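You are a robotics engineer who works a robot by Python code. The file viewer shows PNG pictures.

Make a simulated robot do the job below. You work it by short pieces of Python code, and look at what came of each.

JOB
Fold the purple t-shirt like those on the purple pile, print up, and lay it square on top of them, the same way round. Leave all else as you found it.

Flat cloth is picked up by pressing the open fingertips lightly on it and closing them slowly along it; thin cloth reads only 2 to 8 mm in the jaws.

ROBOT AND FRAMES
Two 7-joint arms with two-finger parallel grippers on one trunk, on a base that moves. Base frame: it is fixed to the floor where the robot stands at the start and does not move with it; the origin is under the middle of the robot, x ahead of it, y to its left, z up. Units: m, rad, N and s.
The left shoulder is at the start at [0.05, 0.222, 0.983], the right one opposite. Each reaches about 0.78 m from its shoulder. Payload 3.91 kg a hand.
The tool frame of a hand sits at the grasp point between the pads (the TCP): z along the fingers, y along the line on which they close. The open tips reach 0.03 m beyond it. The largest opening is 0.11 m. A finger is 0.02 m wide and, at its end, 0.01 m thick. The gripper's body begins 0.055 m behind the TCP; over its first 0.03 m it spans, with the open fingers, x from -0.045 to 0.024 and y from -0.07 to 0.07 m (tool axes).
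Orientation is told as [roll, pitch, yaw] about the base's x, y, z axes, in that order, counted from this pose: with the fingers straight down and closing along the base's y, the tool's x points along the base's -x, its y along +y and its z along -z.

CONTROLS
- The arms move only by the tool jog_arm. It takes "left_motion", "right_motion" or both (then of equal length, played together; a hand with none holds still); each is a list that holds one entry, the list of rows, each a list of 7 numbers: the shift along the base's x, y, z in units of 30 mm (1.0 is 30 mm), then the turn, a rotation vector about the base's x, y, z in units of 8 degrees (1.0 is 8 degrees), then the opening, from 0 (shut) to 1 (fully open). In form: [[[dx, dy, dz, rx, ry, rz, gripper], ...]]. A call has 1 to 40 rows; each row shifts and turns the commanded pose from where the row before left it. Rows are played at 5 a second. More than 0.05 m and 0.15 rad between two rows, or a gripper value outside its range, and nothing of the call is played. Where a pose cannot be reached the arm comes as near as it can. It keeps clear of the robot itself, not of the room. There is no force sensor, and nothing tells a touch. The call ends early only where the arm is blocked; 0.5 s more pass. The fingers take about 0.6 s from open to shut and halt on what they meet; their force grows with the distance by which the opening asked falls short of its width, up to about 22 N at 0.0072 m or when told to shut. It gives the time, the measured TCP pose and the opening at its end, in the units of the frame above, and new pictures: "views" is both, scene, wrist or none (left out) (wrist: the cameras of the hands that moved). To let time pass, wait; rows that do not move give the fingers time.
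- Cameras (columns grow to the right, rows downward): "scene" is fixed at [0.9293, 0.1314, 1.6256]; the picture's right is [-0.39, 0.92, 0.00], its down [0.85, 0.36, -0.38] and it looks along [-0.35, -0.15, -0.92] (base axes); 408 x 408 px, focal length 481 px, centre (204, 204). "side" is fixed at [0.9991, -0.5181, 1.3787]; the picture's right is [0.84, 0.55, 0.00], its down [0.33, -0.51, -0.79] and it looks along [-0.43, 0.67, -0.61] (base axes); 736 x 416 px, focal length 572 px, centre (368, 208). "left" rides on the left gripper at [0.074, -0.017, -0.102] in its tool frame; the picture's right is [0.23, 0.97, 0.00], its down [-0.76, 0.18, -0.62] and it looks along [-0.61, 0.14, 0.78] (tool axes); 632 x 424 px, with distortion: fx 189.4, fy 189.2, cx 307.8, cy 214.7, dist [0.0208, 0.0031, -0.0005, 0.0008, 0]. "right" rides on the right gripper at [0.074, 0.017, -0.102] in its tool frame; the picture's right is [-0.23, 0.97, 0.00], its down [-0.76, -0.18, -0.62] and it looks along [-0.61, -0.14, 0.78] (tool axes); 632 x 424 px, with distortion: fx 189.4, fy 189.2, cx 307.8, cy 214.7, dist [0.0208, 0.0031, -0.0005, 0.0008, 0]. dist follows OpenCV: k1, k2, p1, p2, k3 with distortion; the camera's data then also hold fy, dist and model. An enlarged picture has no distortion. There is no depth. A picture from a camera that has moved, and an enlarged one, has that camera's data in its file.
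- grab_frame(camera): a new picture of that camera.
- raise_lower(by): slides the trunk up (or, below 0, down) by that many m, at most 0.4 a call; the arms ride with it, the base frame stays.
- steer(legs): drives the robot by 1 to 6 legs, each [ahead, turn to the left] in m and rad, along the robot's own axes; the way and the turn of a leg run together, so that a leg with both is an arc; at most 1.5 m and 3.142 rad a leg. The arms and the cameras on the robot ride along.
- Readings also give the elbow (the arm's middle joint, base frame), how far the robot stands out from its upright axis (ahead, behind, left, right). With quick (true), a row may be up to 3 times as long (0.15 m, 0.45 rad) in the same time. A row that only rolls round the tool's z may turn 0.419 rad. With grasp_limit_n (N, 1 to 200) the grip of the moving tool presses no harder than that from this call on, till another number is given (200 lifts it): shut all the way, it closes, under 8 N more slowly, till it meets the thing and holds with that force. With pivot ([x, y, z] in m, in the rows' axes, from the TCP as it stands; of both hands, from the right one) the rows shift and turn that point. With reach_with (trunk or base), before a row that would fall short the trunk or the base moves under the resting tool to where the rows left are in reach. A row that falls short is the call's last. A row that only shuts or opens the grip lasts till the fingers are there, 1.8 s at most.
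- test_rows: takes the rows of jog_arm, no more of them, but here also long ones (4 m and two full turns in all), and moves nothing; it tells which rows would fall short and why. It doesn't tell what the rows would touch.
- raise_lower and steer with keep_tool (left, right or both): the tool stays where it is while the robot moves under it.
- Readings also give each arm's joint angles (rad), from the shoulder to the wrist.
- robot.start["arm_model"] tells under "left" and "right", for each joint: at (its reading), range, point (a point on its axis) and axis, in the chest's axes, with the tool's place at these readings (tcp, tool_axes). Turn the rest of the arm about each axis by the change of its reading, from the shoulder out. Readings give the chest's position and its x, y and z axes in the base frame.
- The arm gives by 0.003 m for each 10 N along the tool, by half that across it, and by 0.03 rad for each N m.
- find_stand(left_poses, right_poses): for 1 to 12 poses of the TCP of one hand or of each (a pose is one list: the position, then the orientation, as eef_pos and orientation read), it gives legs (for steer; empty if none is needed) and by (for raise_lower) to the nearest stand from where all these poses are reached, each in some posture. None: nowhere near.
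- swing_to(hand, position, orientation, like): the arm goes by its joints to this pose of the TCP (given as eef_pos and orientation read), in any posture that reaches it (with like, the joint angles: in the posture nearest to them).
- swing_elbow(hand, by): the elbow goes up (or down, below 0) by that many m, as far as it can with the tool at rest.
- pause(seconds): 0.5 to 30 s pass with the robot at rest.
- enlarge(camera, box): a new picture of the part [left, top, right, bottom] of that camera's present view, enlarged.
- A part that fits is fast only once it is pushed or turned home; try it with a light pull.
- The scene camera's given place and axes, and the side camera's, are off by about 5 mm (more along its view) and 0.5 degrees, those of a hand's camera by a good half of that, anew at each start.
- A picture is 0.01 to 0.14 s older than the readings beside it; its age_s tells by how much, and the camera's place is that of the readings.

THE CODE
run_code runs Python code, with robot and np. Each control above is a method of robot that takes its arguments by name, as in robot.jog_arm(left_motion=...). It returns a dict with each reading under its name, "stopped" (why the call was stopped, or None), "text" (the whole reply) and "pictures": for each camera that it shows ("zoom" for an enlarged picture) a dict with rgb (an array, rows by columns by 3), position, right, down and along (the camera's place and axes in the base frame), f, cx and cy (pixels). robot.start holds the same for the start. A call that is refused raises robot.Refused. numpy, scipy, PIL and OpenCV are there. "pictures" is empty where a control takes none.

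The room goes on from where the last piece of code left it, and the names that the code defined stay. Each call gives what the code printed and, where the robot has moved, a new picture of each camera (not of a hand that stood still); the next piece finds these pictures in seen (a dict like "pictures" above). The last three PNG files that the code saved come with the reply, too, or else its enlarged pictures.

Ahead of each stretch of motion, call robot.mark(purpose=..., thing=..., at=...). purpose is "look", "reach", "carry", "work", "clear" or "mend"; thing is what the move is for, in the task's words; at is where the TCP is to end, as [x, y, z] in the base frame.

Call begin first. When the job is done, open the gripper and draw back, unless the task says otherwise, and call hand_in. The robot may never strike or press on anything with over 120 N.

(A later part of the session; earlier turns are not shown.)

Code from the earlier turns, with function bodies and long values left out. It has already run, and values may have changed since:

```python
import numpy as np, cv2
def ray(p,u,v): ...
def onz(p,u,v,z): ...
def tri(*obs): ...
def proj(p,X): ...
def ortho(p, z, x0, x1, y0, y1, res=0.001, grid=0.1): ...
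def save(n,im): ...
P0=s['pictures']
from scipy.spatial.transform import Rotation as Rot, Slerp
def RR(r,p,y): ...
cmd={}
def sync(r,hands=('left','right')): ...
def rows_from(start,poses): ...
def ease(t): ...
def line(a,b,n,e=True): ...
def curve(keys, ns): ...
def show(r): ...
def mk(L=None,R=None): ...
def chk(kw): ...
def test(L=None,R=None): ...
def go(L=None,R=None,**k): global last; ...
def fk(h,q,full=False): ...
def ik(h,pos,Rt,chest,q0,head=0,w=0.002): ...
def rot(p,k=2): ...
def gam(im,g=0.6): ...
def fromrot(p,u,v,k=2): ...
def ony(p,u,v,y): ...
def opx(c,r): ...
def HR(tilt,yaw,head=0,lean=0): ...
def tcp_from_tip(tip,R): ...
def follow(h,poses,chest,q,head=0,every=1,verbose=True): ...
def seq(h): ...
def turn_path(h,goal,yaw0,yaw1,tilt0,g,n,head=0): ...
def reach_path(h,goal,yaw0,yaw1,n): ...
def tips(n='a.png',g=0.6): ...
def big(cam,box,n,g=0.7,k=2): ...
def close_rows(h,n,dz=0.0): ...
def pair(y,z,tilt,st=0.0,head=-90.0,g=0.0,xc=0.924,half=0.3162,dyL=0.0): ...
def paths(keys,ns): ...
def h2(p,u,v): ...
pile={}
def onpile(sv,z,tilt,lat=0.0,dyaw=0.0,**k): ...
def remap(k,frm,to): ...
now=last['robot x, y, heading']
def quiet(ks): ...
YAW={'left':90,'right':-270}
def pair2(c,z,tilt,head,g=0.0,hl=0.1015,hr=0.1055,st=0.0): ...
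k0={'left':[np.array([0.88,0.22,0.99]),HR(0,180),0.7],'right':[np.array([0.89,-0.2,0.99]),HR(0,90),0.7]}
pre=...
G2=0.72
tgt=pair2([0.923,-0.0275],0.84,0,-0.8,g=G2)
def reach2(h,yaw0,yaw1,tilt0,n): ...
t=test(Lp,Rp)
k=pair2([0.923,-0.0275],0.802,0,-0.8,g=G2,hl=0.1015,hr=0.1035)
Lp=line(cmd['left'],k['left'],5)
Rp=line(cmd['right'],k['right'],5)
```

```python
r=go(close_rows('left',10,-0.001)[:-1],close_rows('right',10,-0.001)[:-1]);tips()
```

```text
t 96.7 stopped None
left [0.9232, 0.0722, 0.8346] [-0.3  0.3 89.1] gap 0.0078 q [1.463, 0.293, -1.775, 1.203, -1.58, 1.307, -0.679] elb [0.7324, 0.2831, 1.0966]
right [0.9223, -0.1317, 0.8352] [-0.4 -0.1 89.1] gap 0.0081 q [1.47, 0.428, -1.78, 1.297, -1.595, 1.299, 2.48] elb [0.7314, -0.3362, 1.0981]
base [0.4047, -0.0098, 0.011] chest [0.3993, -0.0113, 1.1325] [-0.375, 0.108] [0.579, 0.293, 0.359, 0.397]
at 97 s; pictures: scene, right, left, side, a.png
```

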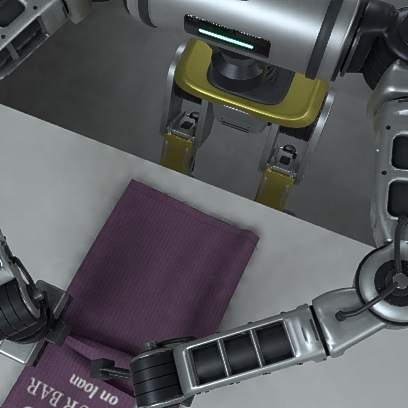

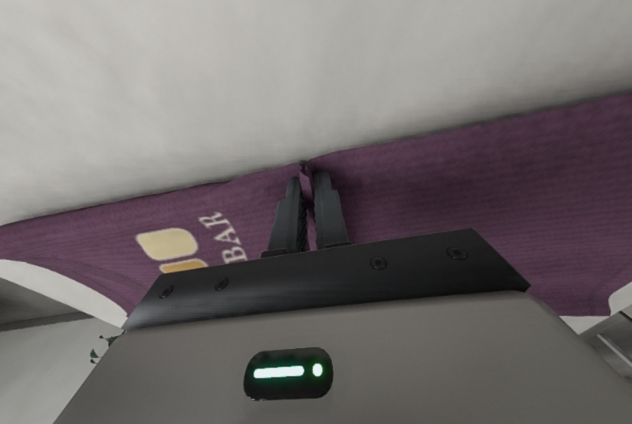

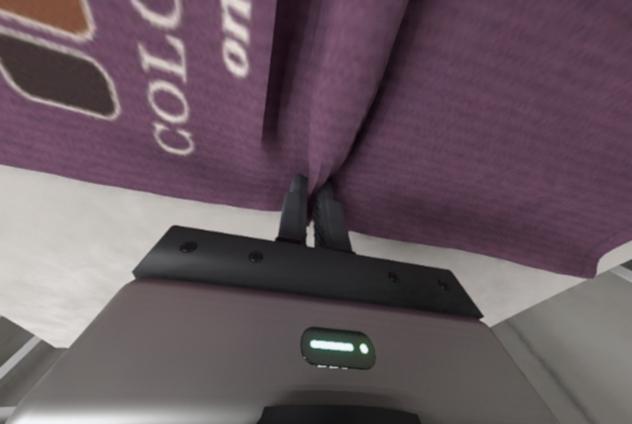

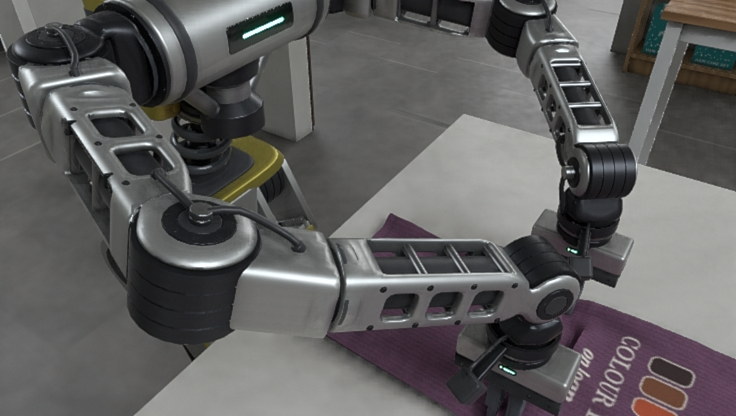

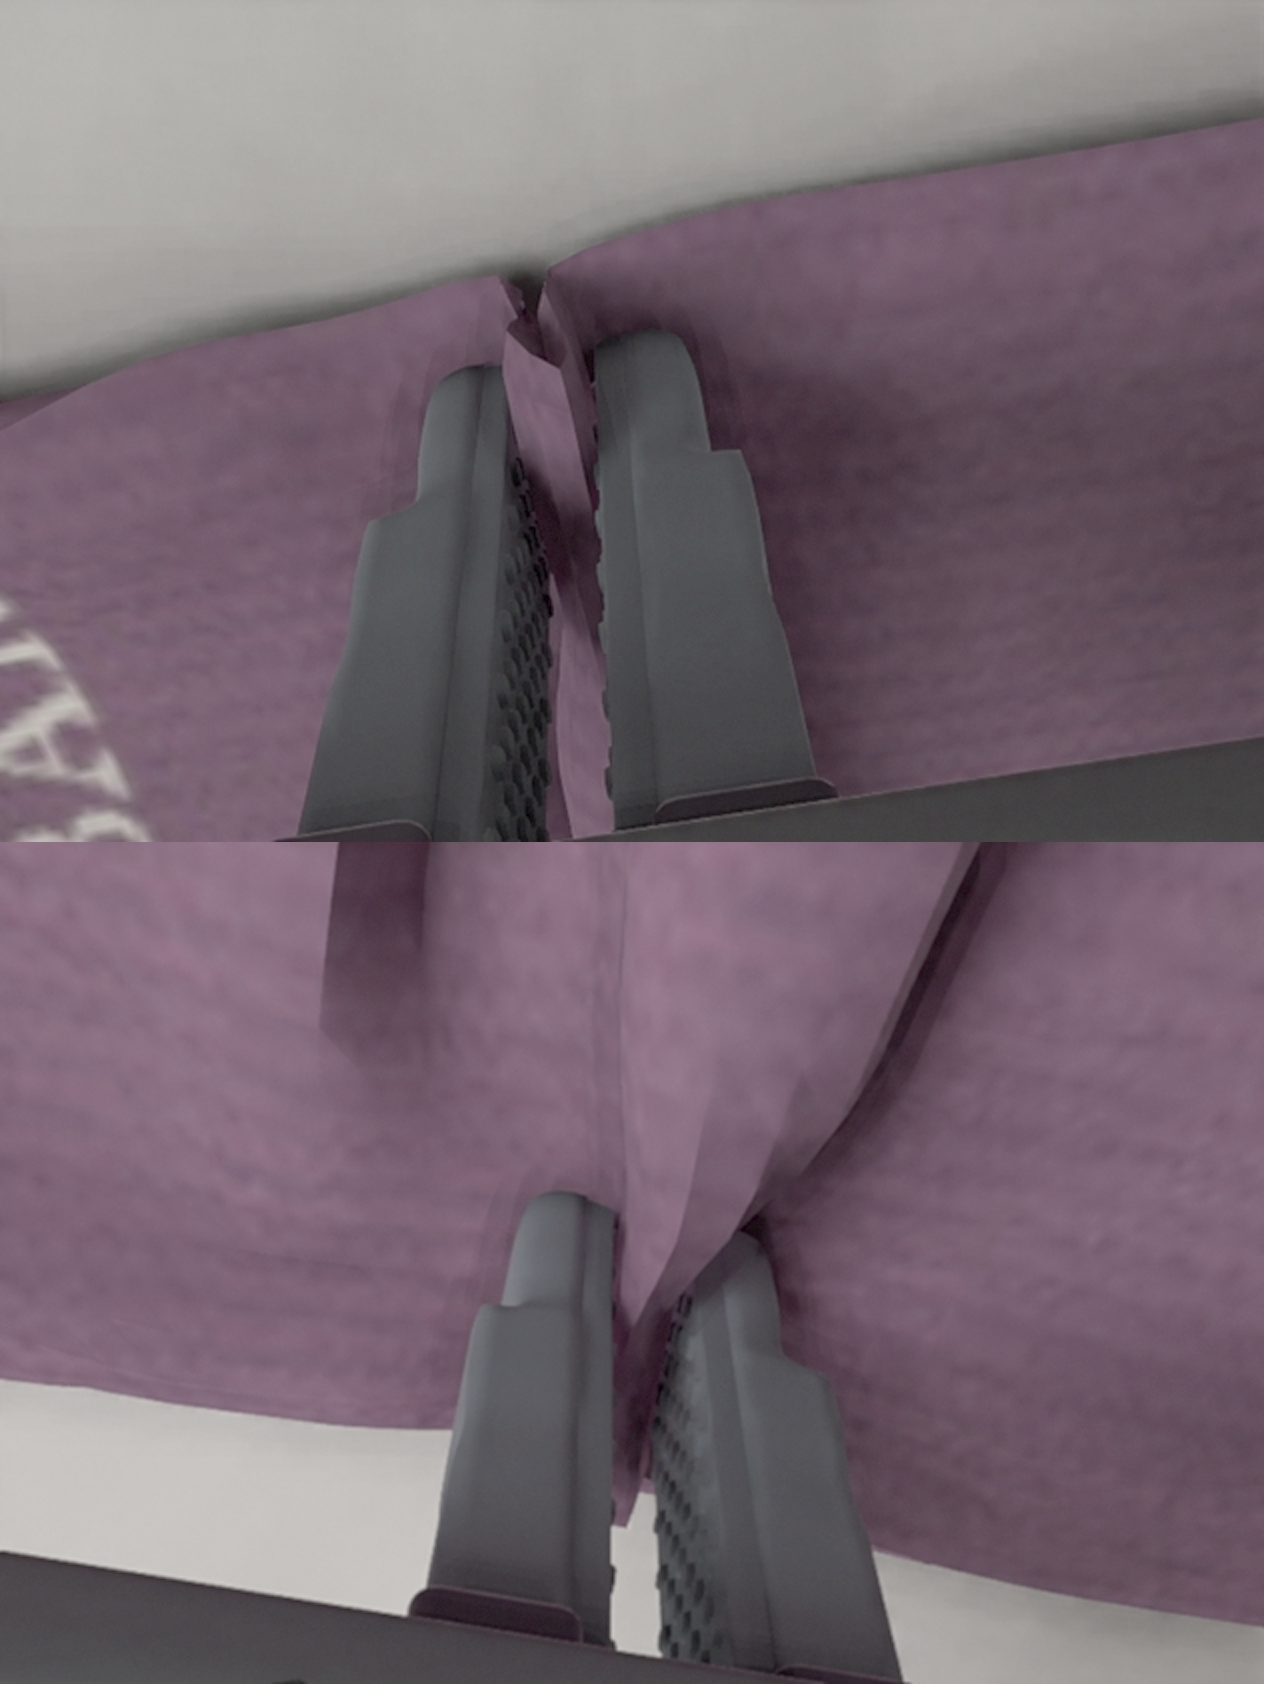

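```python
HL,HRr=0.1015,0.1035
def p2(x,z,tilt,head=-0.8,st=0.001,y=-0.0275,g=0.0): return pair2([x,y],z,tilt,head,g=g,hl=HL,hr=HRr,st=st)
Lp,Rp=paths([p2(0.923,0.84,0),p2(0.923,0.97,10)],[3,7]);t=test(Lp,Rp)
if 'every row' in t['text']:
    robot.mark(purpose='work',thing='purple t-shirt: fold the lower half behind',at=[0.89,-0.13,1.26])
    r=go(Lp,Rp);big('right',[170,70,460,250],'a.png',0.55);big('side',[380,180,736,416],'b.png',0.6)
```

```text
left_motion 10 max step 0.0218 max turn 0.025
right_motion 10 max step 0.0218 max turn 0.025
every row is in reach
t 99.2 stopped None
left [0.9199, 0.0743, 0.999] [-10.    0.   89.2] gap 0.0077 q [1.772, 0.407, -1.684, 1.471, -1.532, 1.468, -0.536] elb [0.7258, 0.3149, 1.186]
right [0.9167, -0.1316, 1.0] [-10.1   0.   89.1] gap 0.0078 q [1.777, 0.543, -1.681, 1.566, -1.548, 1.478, 2.616] elb [0.7157, -0.3655, 1.184]
base [0.4047, -0.0098, 0.011] chest [0.4019, -0.0108, 1.1333] [-0.375, 0.108] [0.565, 0.293, 0.385, 0.423]
at 100 s; pictures: scene, right, left, side, a.png, b.png
```

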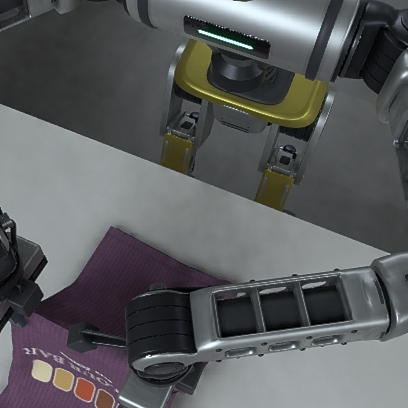

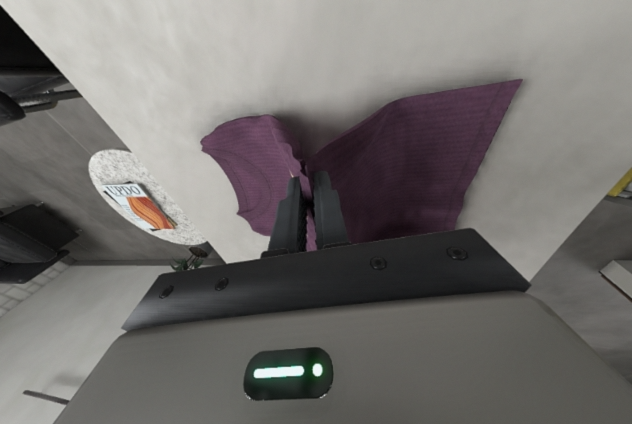

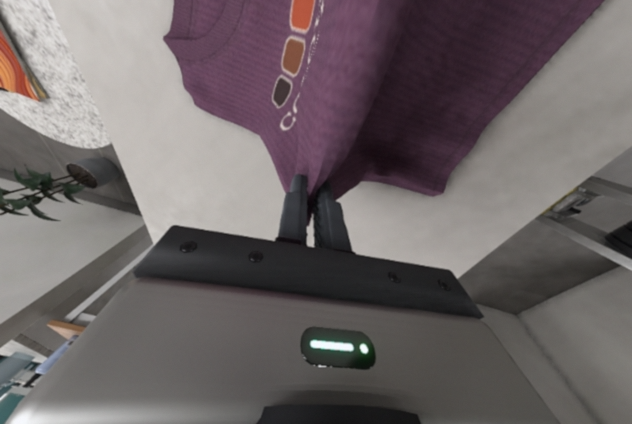

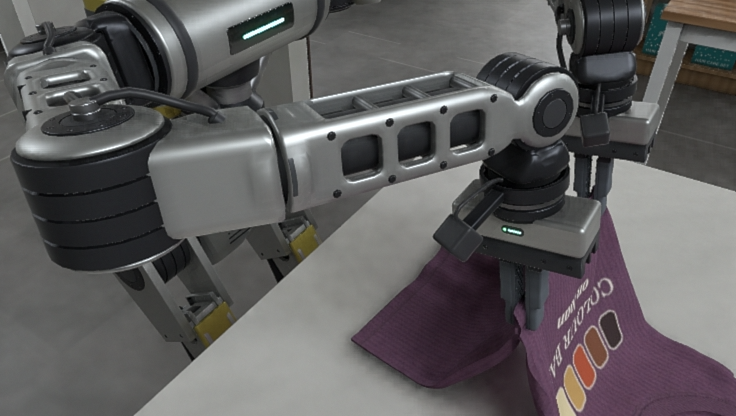

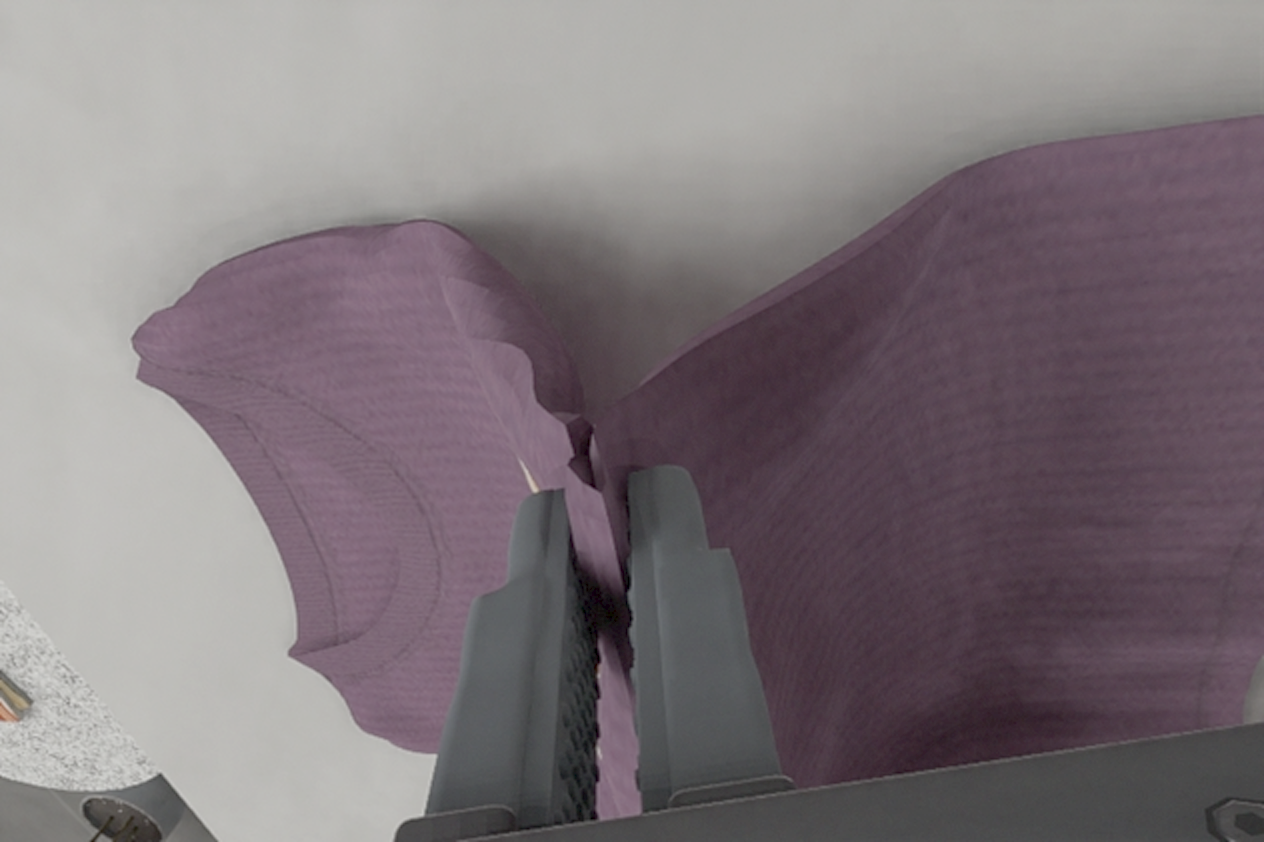

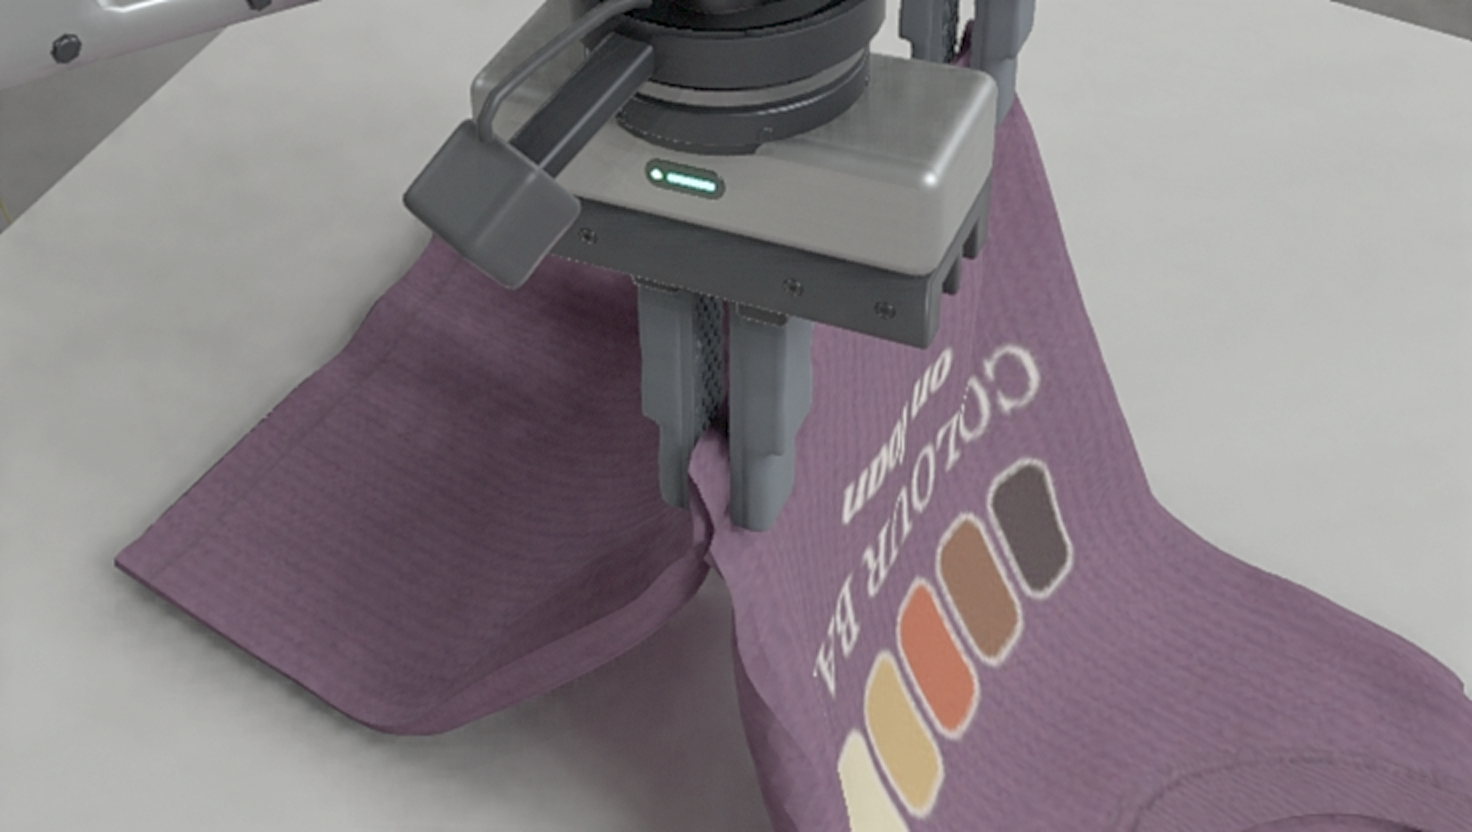

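```python
Lp,Rp=paths([p2(0.925,1.08,22),p2(0.928,1.16,34),p2(0.93,1.235,45)],[6,6,6]);t=test(Lp,Rp)
if 'every row' in t['text']:
    r=go(Lp,Rp);big('right',[250,0,600,250],'a.png',0.5);big('side',[380,0,736,416],'b.png',0.6);big('left',[150,0,632,300],'c.png',0.6)
```

```text
left_motion 18 max step 0.0203 max turn 0.035
right_motion 18 max step 0.0203 max turn 0.035
every row is in reach
t 103.7 stopped None
left [0.9104, 0.075, 1.2563] [-45.    0.2  89.3] gap 0.0074 q [2.201, 0.464, -1.517, 1.602, -1.703, 1.539, -0.45] elb [0.6722, 0.3271, 1.2948]
right [0.9092, -0.1324, 1.2552] [-45.1  -0.1  89. ] gap 0.0074 q [2.199, 0.579, -1.506, 1.669, -1.714, 1.576, 2.674] elb [0.6657, -0.3771, 1.2864]
base [0.4047, -0.0098, 0.011] chest [0.4017, -0.0105, 1.1336] [-0.375, 0.108] [0.541, 0.293, 0.398, 0.43]
at 104 s; pictures: scene, right, left, side, a.png, b.png, c.png
```

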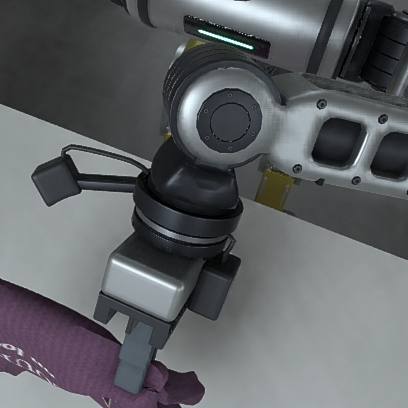

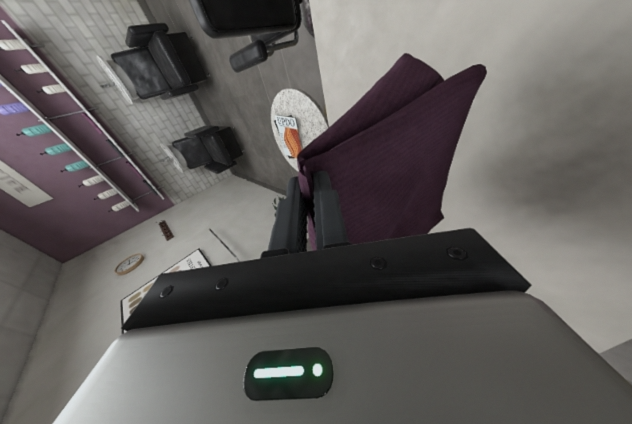

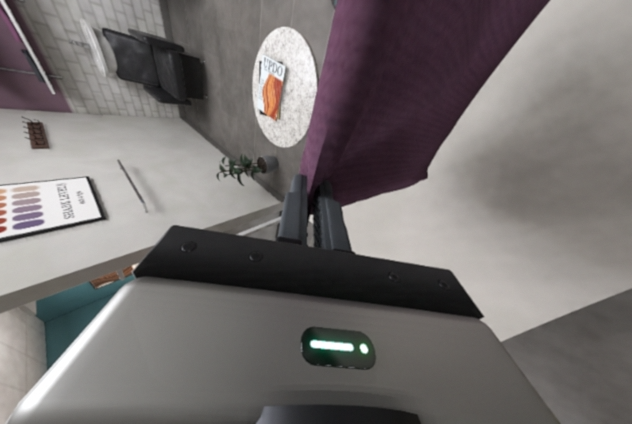

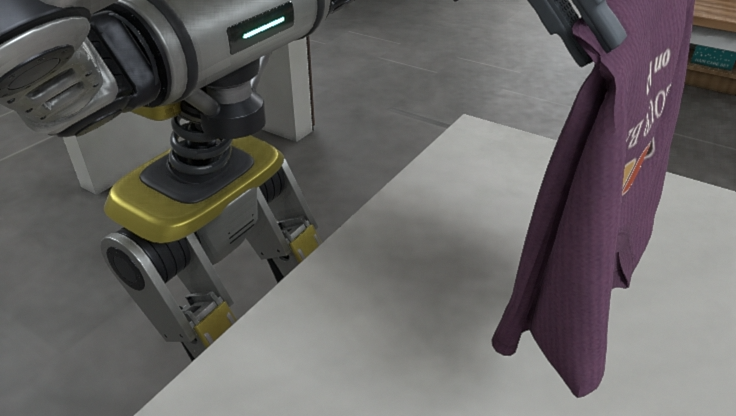

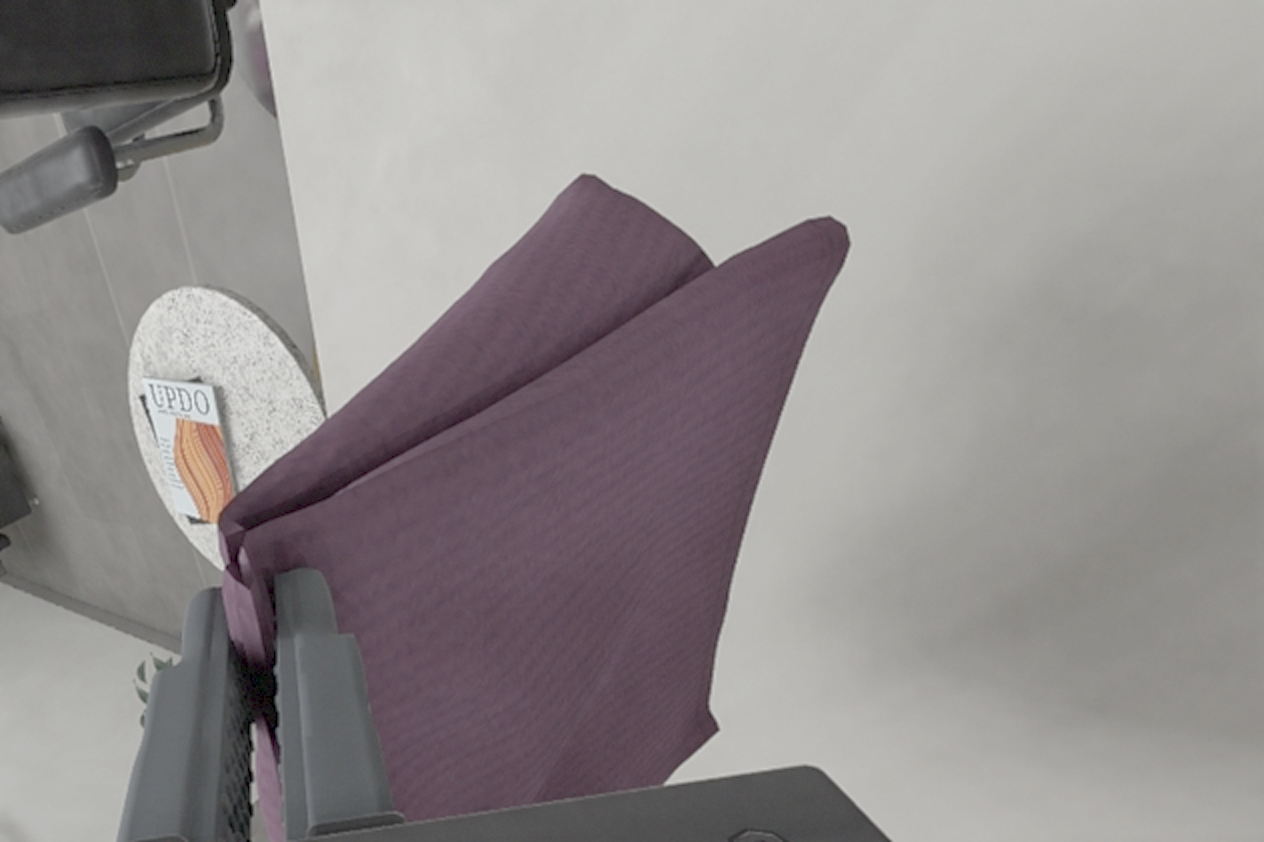

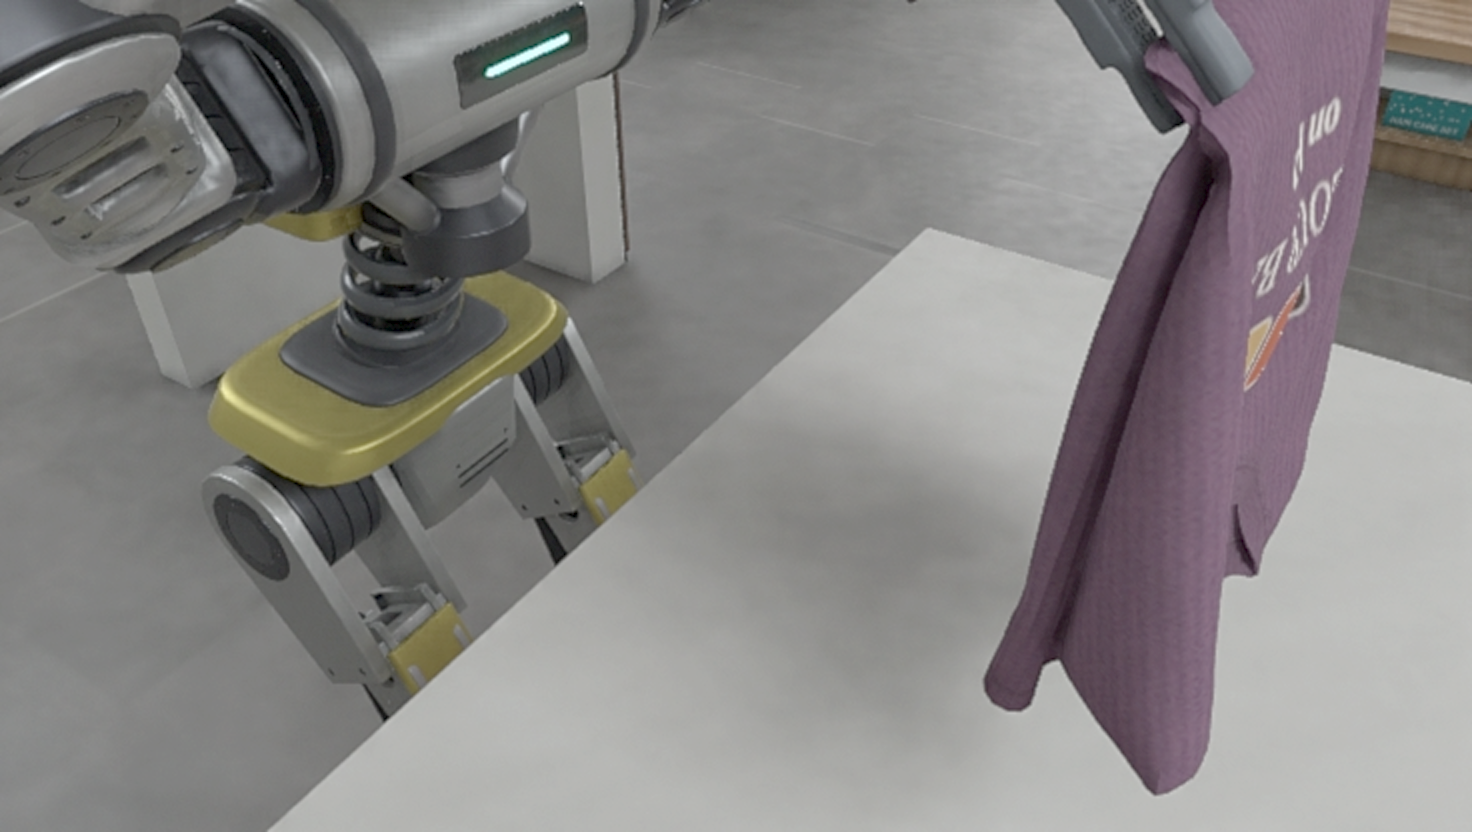

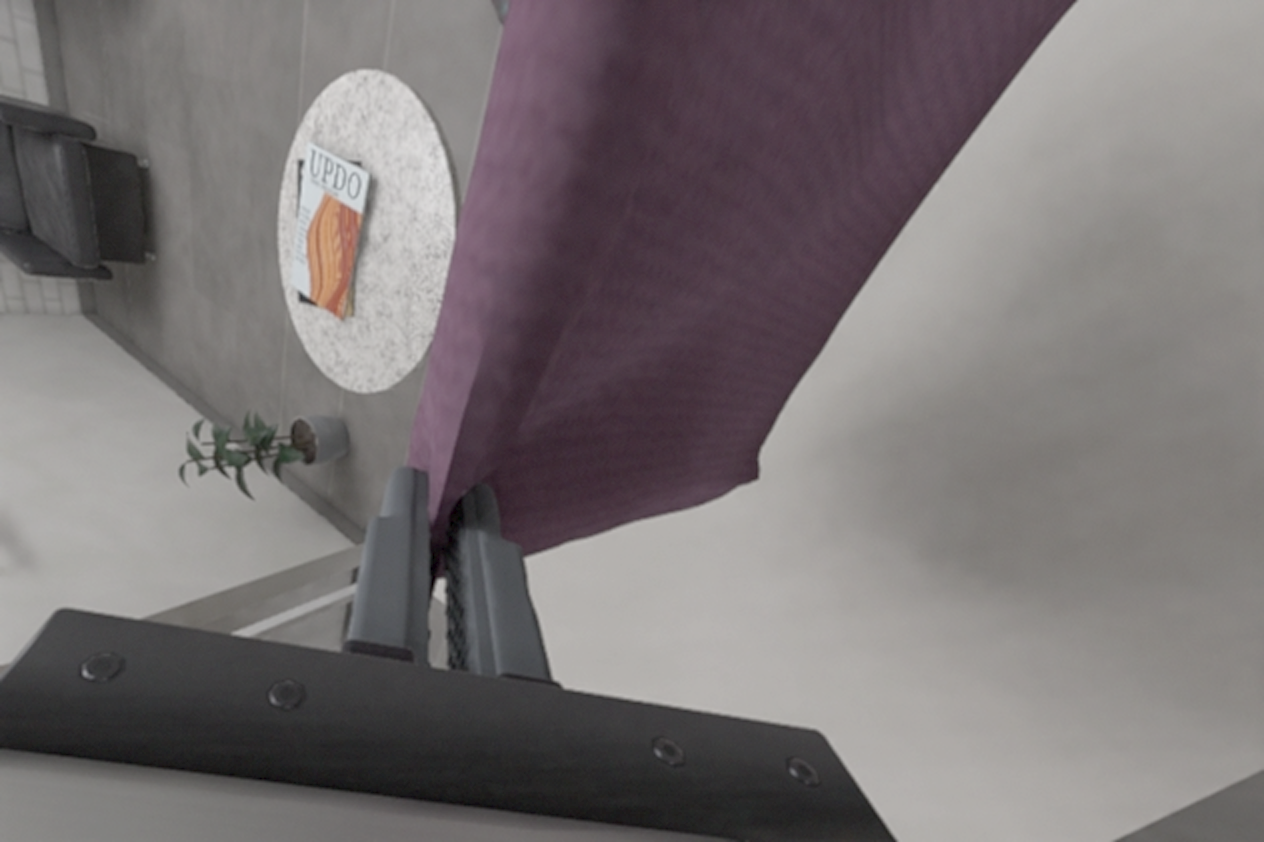

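```python
robot.mark(purpose='carry',thing='folded purple t-shirt, onto the purple pile',at=[0.905,-0.885,0.90])
r=robot.steer(legs=[[-0.12*np.pi/2,-np.pi/2],[0.66,0],[0.168*np.radians(93),np.radians(93)]]);show(r);sync(r);last=r
```

```text
t 119.8 stopped stopped in leg 3: the robot was blocked (the scanner: something stands in the base's way); the commanded pose is now the measured one
left [0.9716, -0.6321, 1.2565] [-45.    0.2  89.3] gap 0.0074 q [2.201, 0.463, -1.517, 1.6, -1.703, 1.543, -0.449] elb [0.7355, -0.379, 1.2954]
right [0.9695, -0.84, 1.2553] [-45.   -0.1  89.2] gap 0.0073 q [2.196, 0.583, -1.504, 1.674, -1.716, 1.576, 2.674] elb [0.7288, -1.085, 1.2874]
base [0.4642, -0.7149, 0.009] chest [0.4642, -0.7169, 1.133] [-0.375, 0.107] [0.541, 0.293, 0.398, 0.431]
at 120 s; pictures: scene, right, left, side
```

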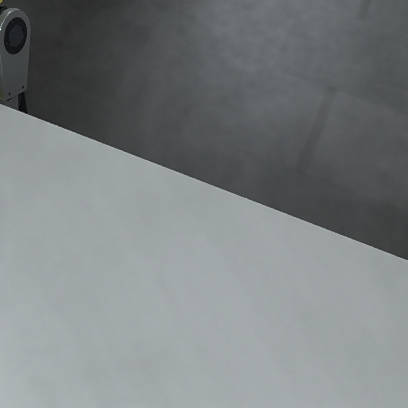

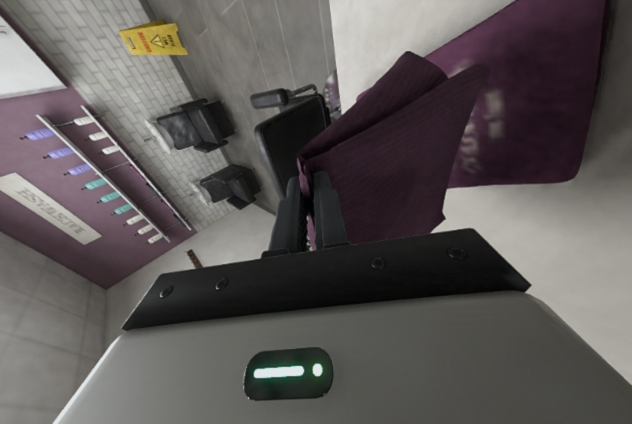

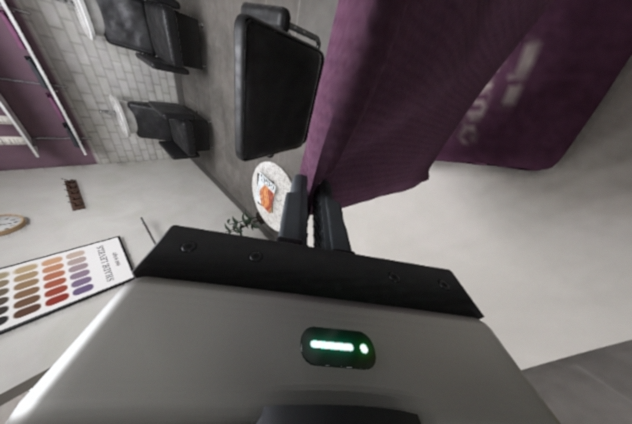

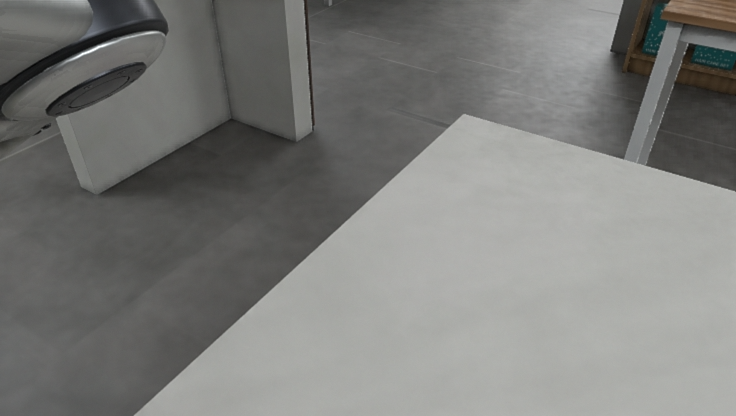

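```python
print(r['text'][:400])
P9=dict(seen)
big('scene',[0,0,110,140],'a.png',0.6)
Z9r=robot.enlarge(camera='right',box=[330,0,632,230])['pictures']['zoom']
Z9l=robot.enlarge(camera='left',box=[380,0,632,220])['pictures']['zoom']
def pileov(im,x1,y1,res):
    pts=[pile[k][0] for k in('nearL','nearR','farR','tipR','tipL','farL')]
    cv2.polylines(im,[np.array([[(y1-p[1])/res,(x1-p[0])/res] for p in pts]).round().astype(np.int32)],True,(0,255,0),1);return im
save('b.png',np.hstack([pileov(gam(ortho(z,0.852,0.7,1.3,-1.05,-0.45,0.0007,0.05)),1.3,-0.45,0.0007) for z in (Z9l,Z9r)]))
print('table edge',onz(P9['scene'],5,106,.8),onz(P9['scene'],400,257,.8),onz(P0['scene'],5,106,.8))
```

```text
time_s: 119.8
left_eef_pos: [0.9716, -0.6321, 1.2565]
left_orientation: [-0.785, 0.003, 1.558]
left_finger_gap: 0.0074
left_joint angles: [2.201, 0.463, -1.517, 1.6, -1.703, 1.543, -0.449]
left_elbow: [0.7355, -0.379, 1.2954]
right_eef_pos: [0.9695, -0.84, 1.2553]
right_orientation: [-0.785, -0.001, 1.556]
right_finger_gap: 0.0073
right_joint angles: [2.196, 0.583, -1.504, 1.674, -1.716, 1.576, 2.
table edge [ 0.5718 -0.4601  0.8   ] [0.5701 0.3576 0.8   ] [ 0.5718 -0.4601  0.8   ]
at 120 s; pictures: a.png, b.png
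```

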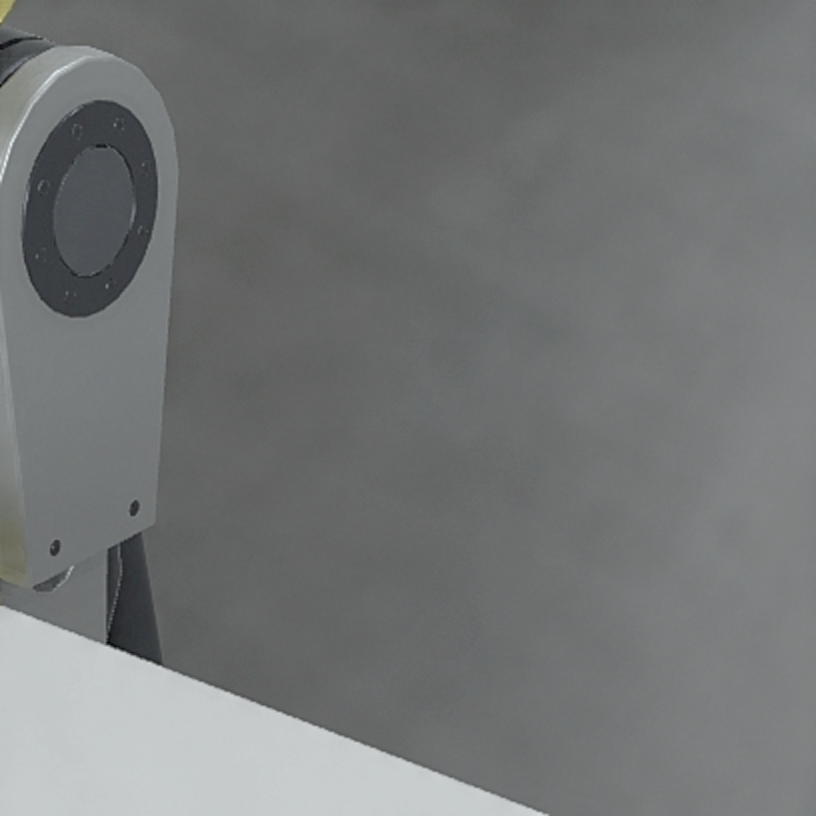

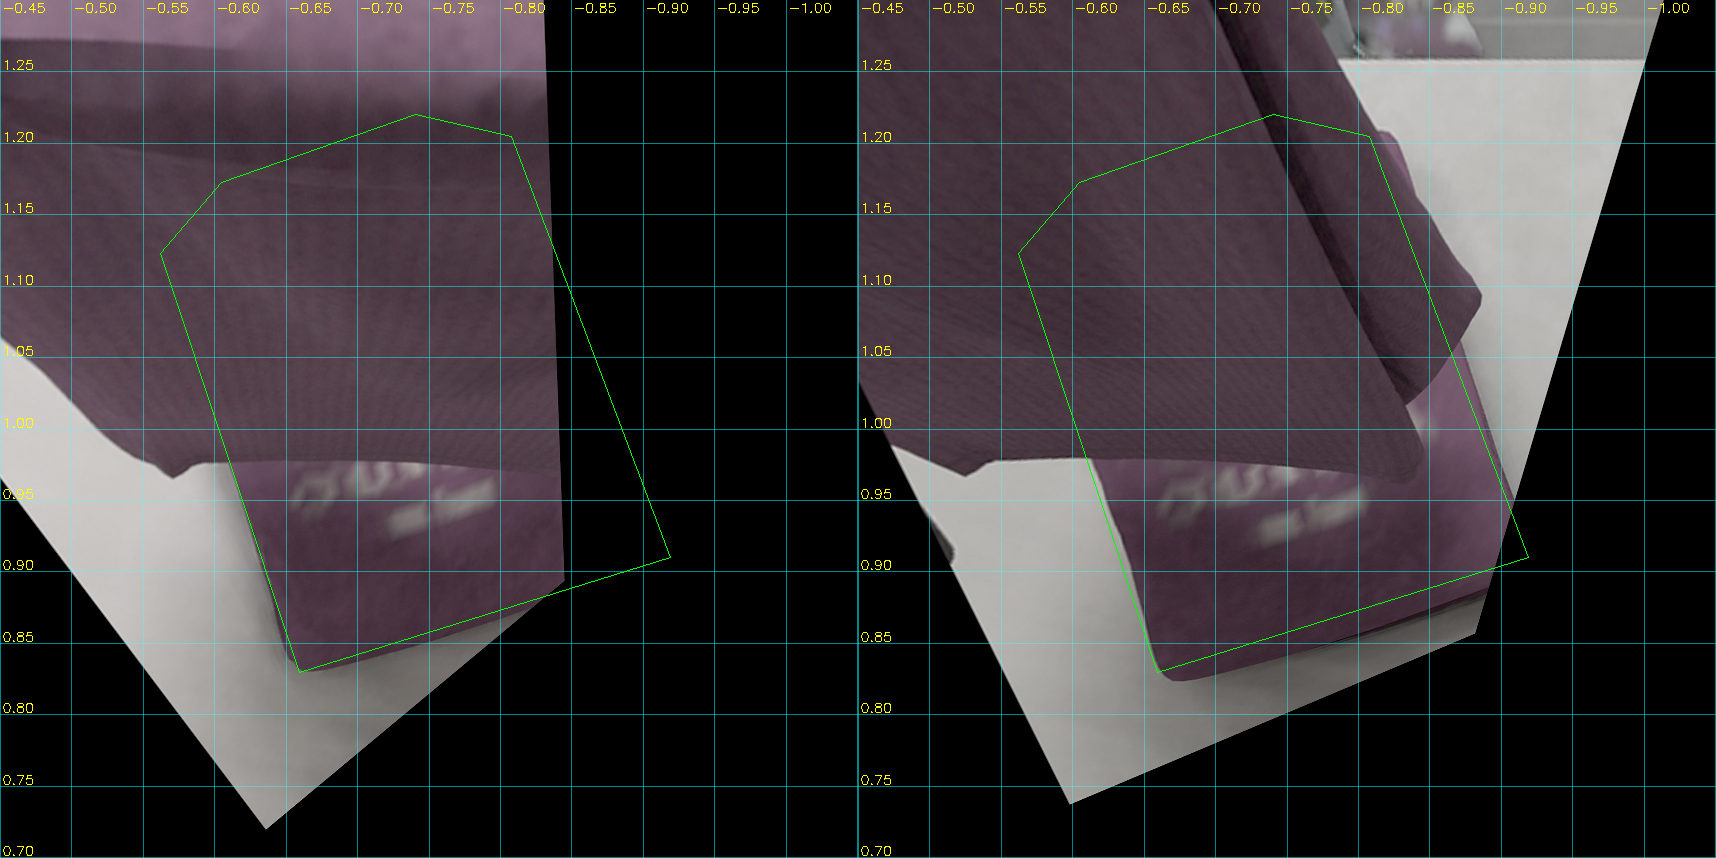

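```python
PN=np.array([0.866,-0.789]);PY=18.0
def op(sv,z,tilt,lat=0.0,dyaw=0.0,g=0.0,st=0.001): return onpile(sv,z,tilt,lat,dyaw,g=g,hl=HL,hr=HRr,st=st)
print('hem left corner',tri((P9['left'],428,176),(P9['right'],443,218)))
A=[op(0.20,1.235,54,0.008,-13),op(0.33,1.232,71,0.002,-3),op(0.385,1.215,77),op(0.385,1.175,77)]
B=[op(0.35,1.147,74),op(0.28,1.095,65),op(0.18,1.01,54),op(0.09,0.93,46),op(0.02,0.876,42)]
C=[op(-0.025,0.905,40,g=0.25),op(-0.03,1.0,15,g=0.5)]
Lp,Rp=paths(A+B+C,[3,4,2,2,2,3,4,4,4,2,3]);t=test(Lp,Rp)
if 'every row' in t['text']:
    Lp,Rp=paths(A,[5,7,5,4]);r=go(Lp,Rp)
    big('right',[300,0,632,260],'a.png',0.5);big('left',[300,0,632,260],'b.png',0.5)
```

```text
hem left corner (array([ 0.9565, -0.5996,  0.9425]), [0.0018, 0.0018])
left_motion 33 max step 0.042 max turn 0.145
right_motion 33 max step 0.042 max turn 0.145
every row is in reach
t 124.5 stopped None
left [1.1725, -0.5815, 1.1831] [-76.9  -0.1 108.1] gap 0.0068 q [1.908, 0.248, -1.838, 1.141, -2.531, 1.157, -0.08] elb [0.7872, -0.4381, 1.2231]
right [1.2377, -0.7784, 1.1813] [-77.    0.  108.1] gap 0.0073 q [1.717, 0.173, -1.511, 0.71, -2.089, 0.457, 2.126] elb [0.808, -0.97, 1.1783]
base [0.4642, -0.7149, 0.009] chest [0.4643, -0.7168, 1.1321] [-0.375, 0.107] [0.807, 0.293, 0.347, 0.317]
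at 125 s; pictures: scene, right, left, side, a.png, b.png
```

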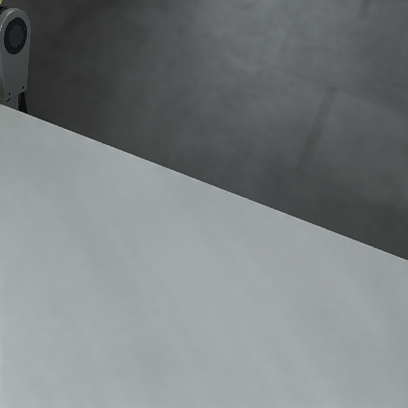

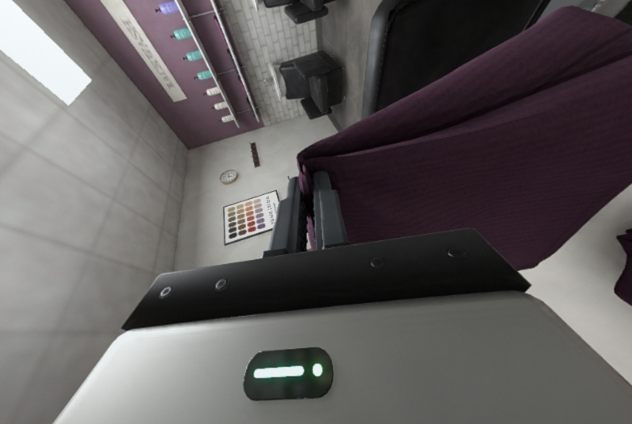

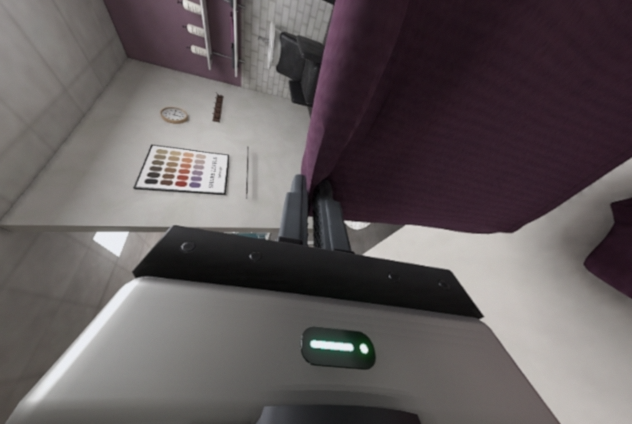

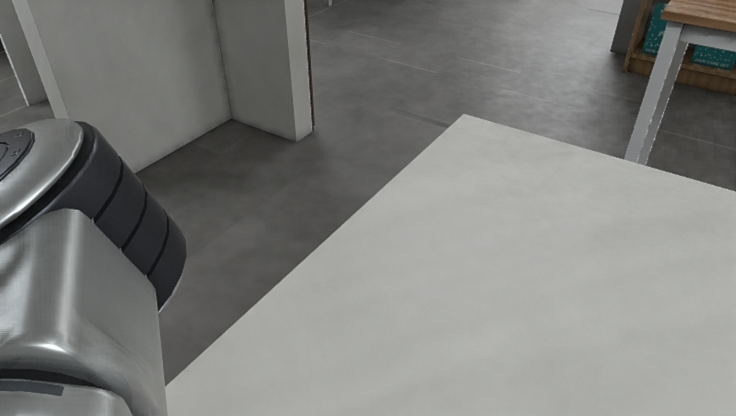

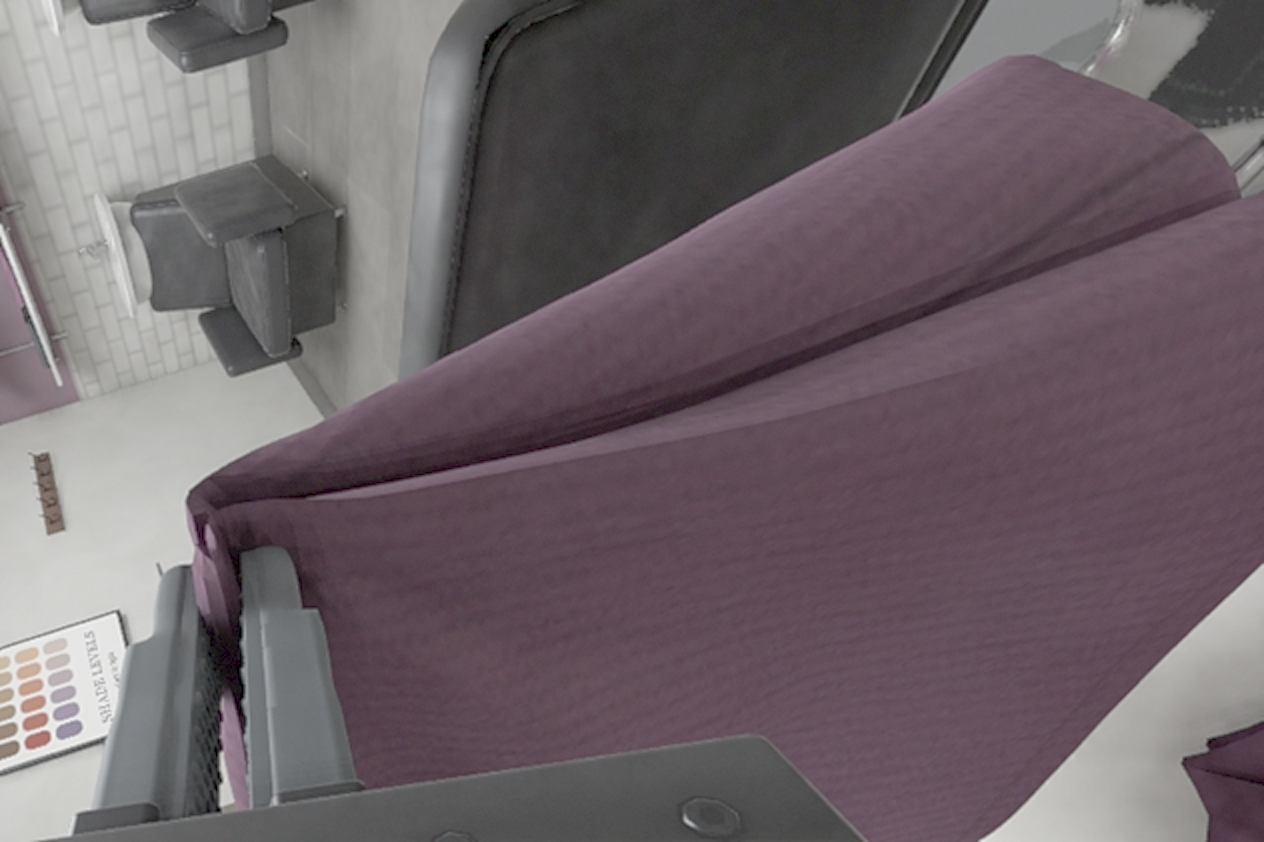

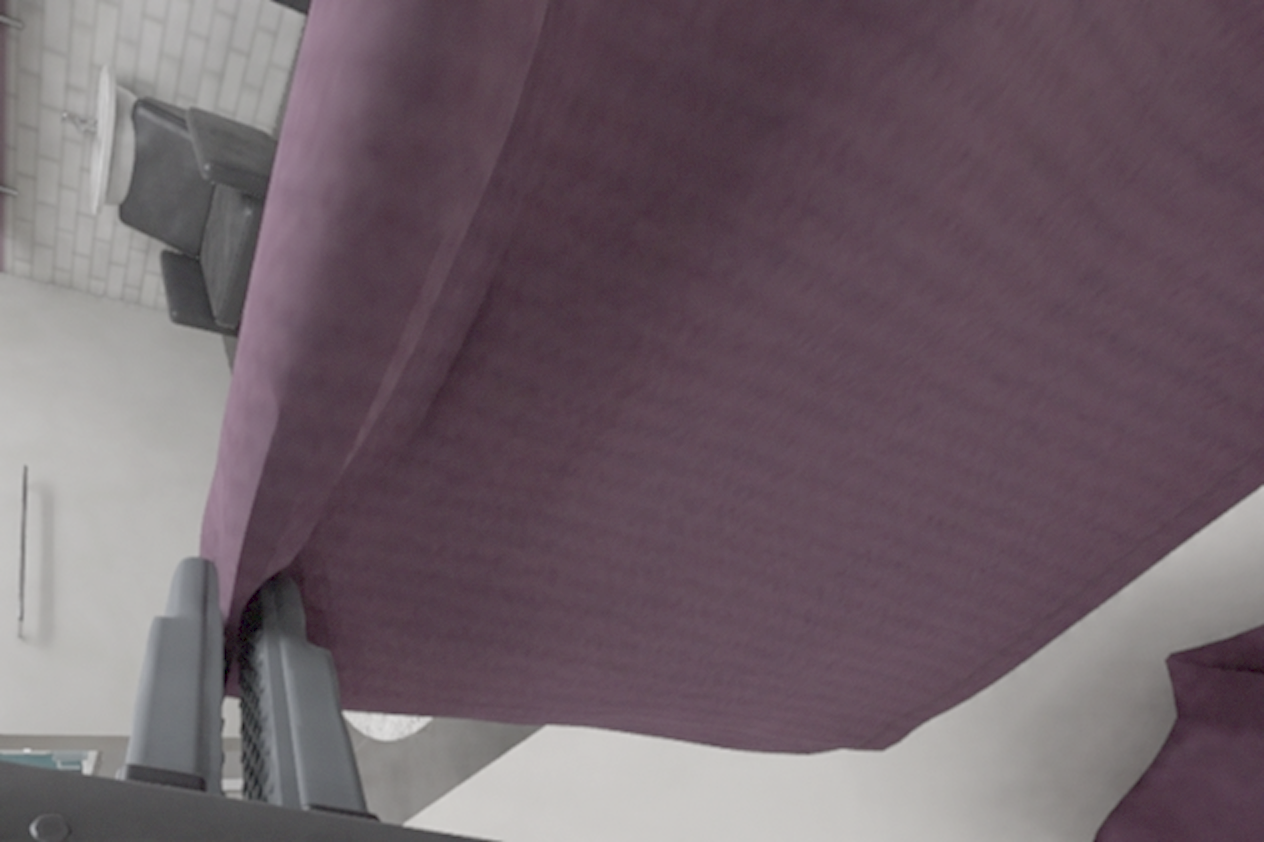

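```python
B=[op(0.372,1.15,76),op(0.34,1.125,73),op(0.27,1.075,64),op(0.18,1.0,54),op(0.12,0.952,48)]
Lp,Rp=paths(B,[2,3,5,6,5]);t=test(Lp,Rp)
if 'every row' in t['text']:
    r=go(Lp,Rp)
    Za=big('right',[180,30,560,280],'a.png',0.5);Zb=big('left',[150,0,560,280],'b.png',0.5)
```

```text
left_motion 21 max step 0.0196 max turn 0.031
right_motion 21 max step 0.0196 max turn 0.031
every row is in reach
t 129.8 stopped None
left [0.9267, -0.6604, 0.9703] [-48.    0.2 108.2] gap 0.0067 q [1.714, 0.291, -1.833, 1.99, -2.29, 1.688, 0.469] elb [0.7999, -0.4251, 1.1684]
right [0.9931, -0.8568, 0.9709] [-48.2   0.3 107.9] gap 0.0072 q [1.562, 0.88, -1.686, 2.019, -2.37, 0.972, 2.686] elb [0.7234, -1.1533, 1.1332]
base [0.4642, -0.7149, 0.009] chest [0.4632, -0.7182, 1.1344] [-0.375, 0.107] [0.56, 0.293, 0.347, 0.5]
at 131 s; pictures: scene, right, left, side, a.png, b.png
```

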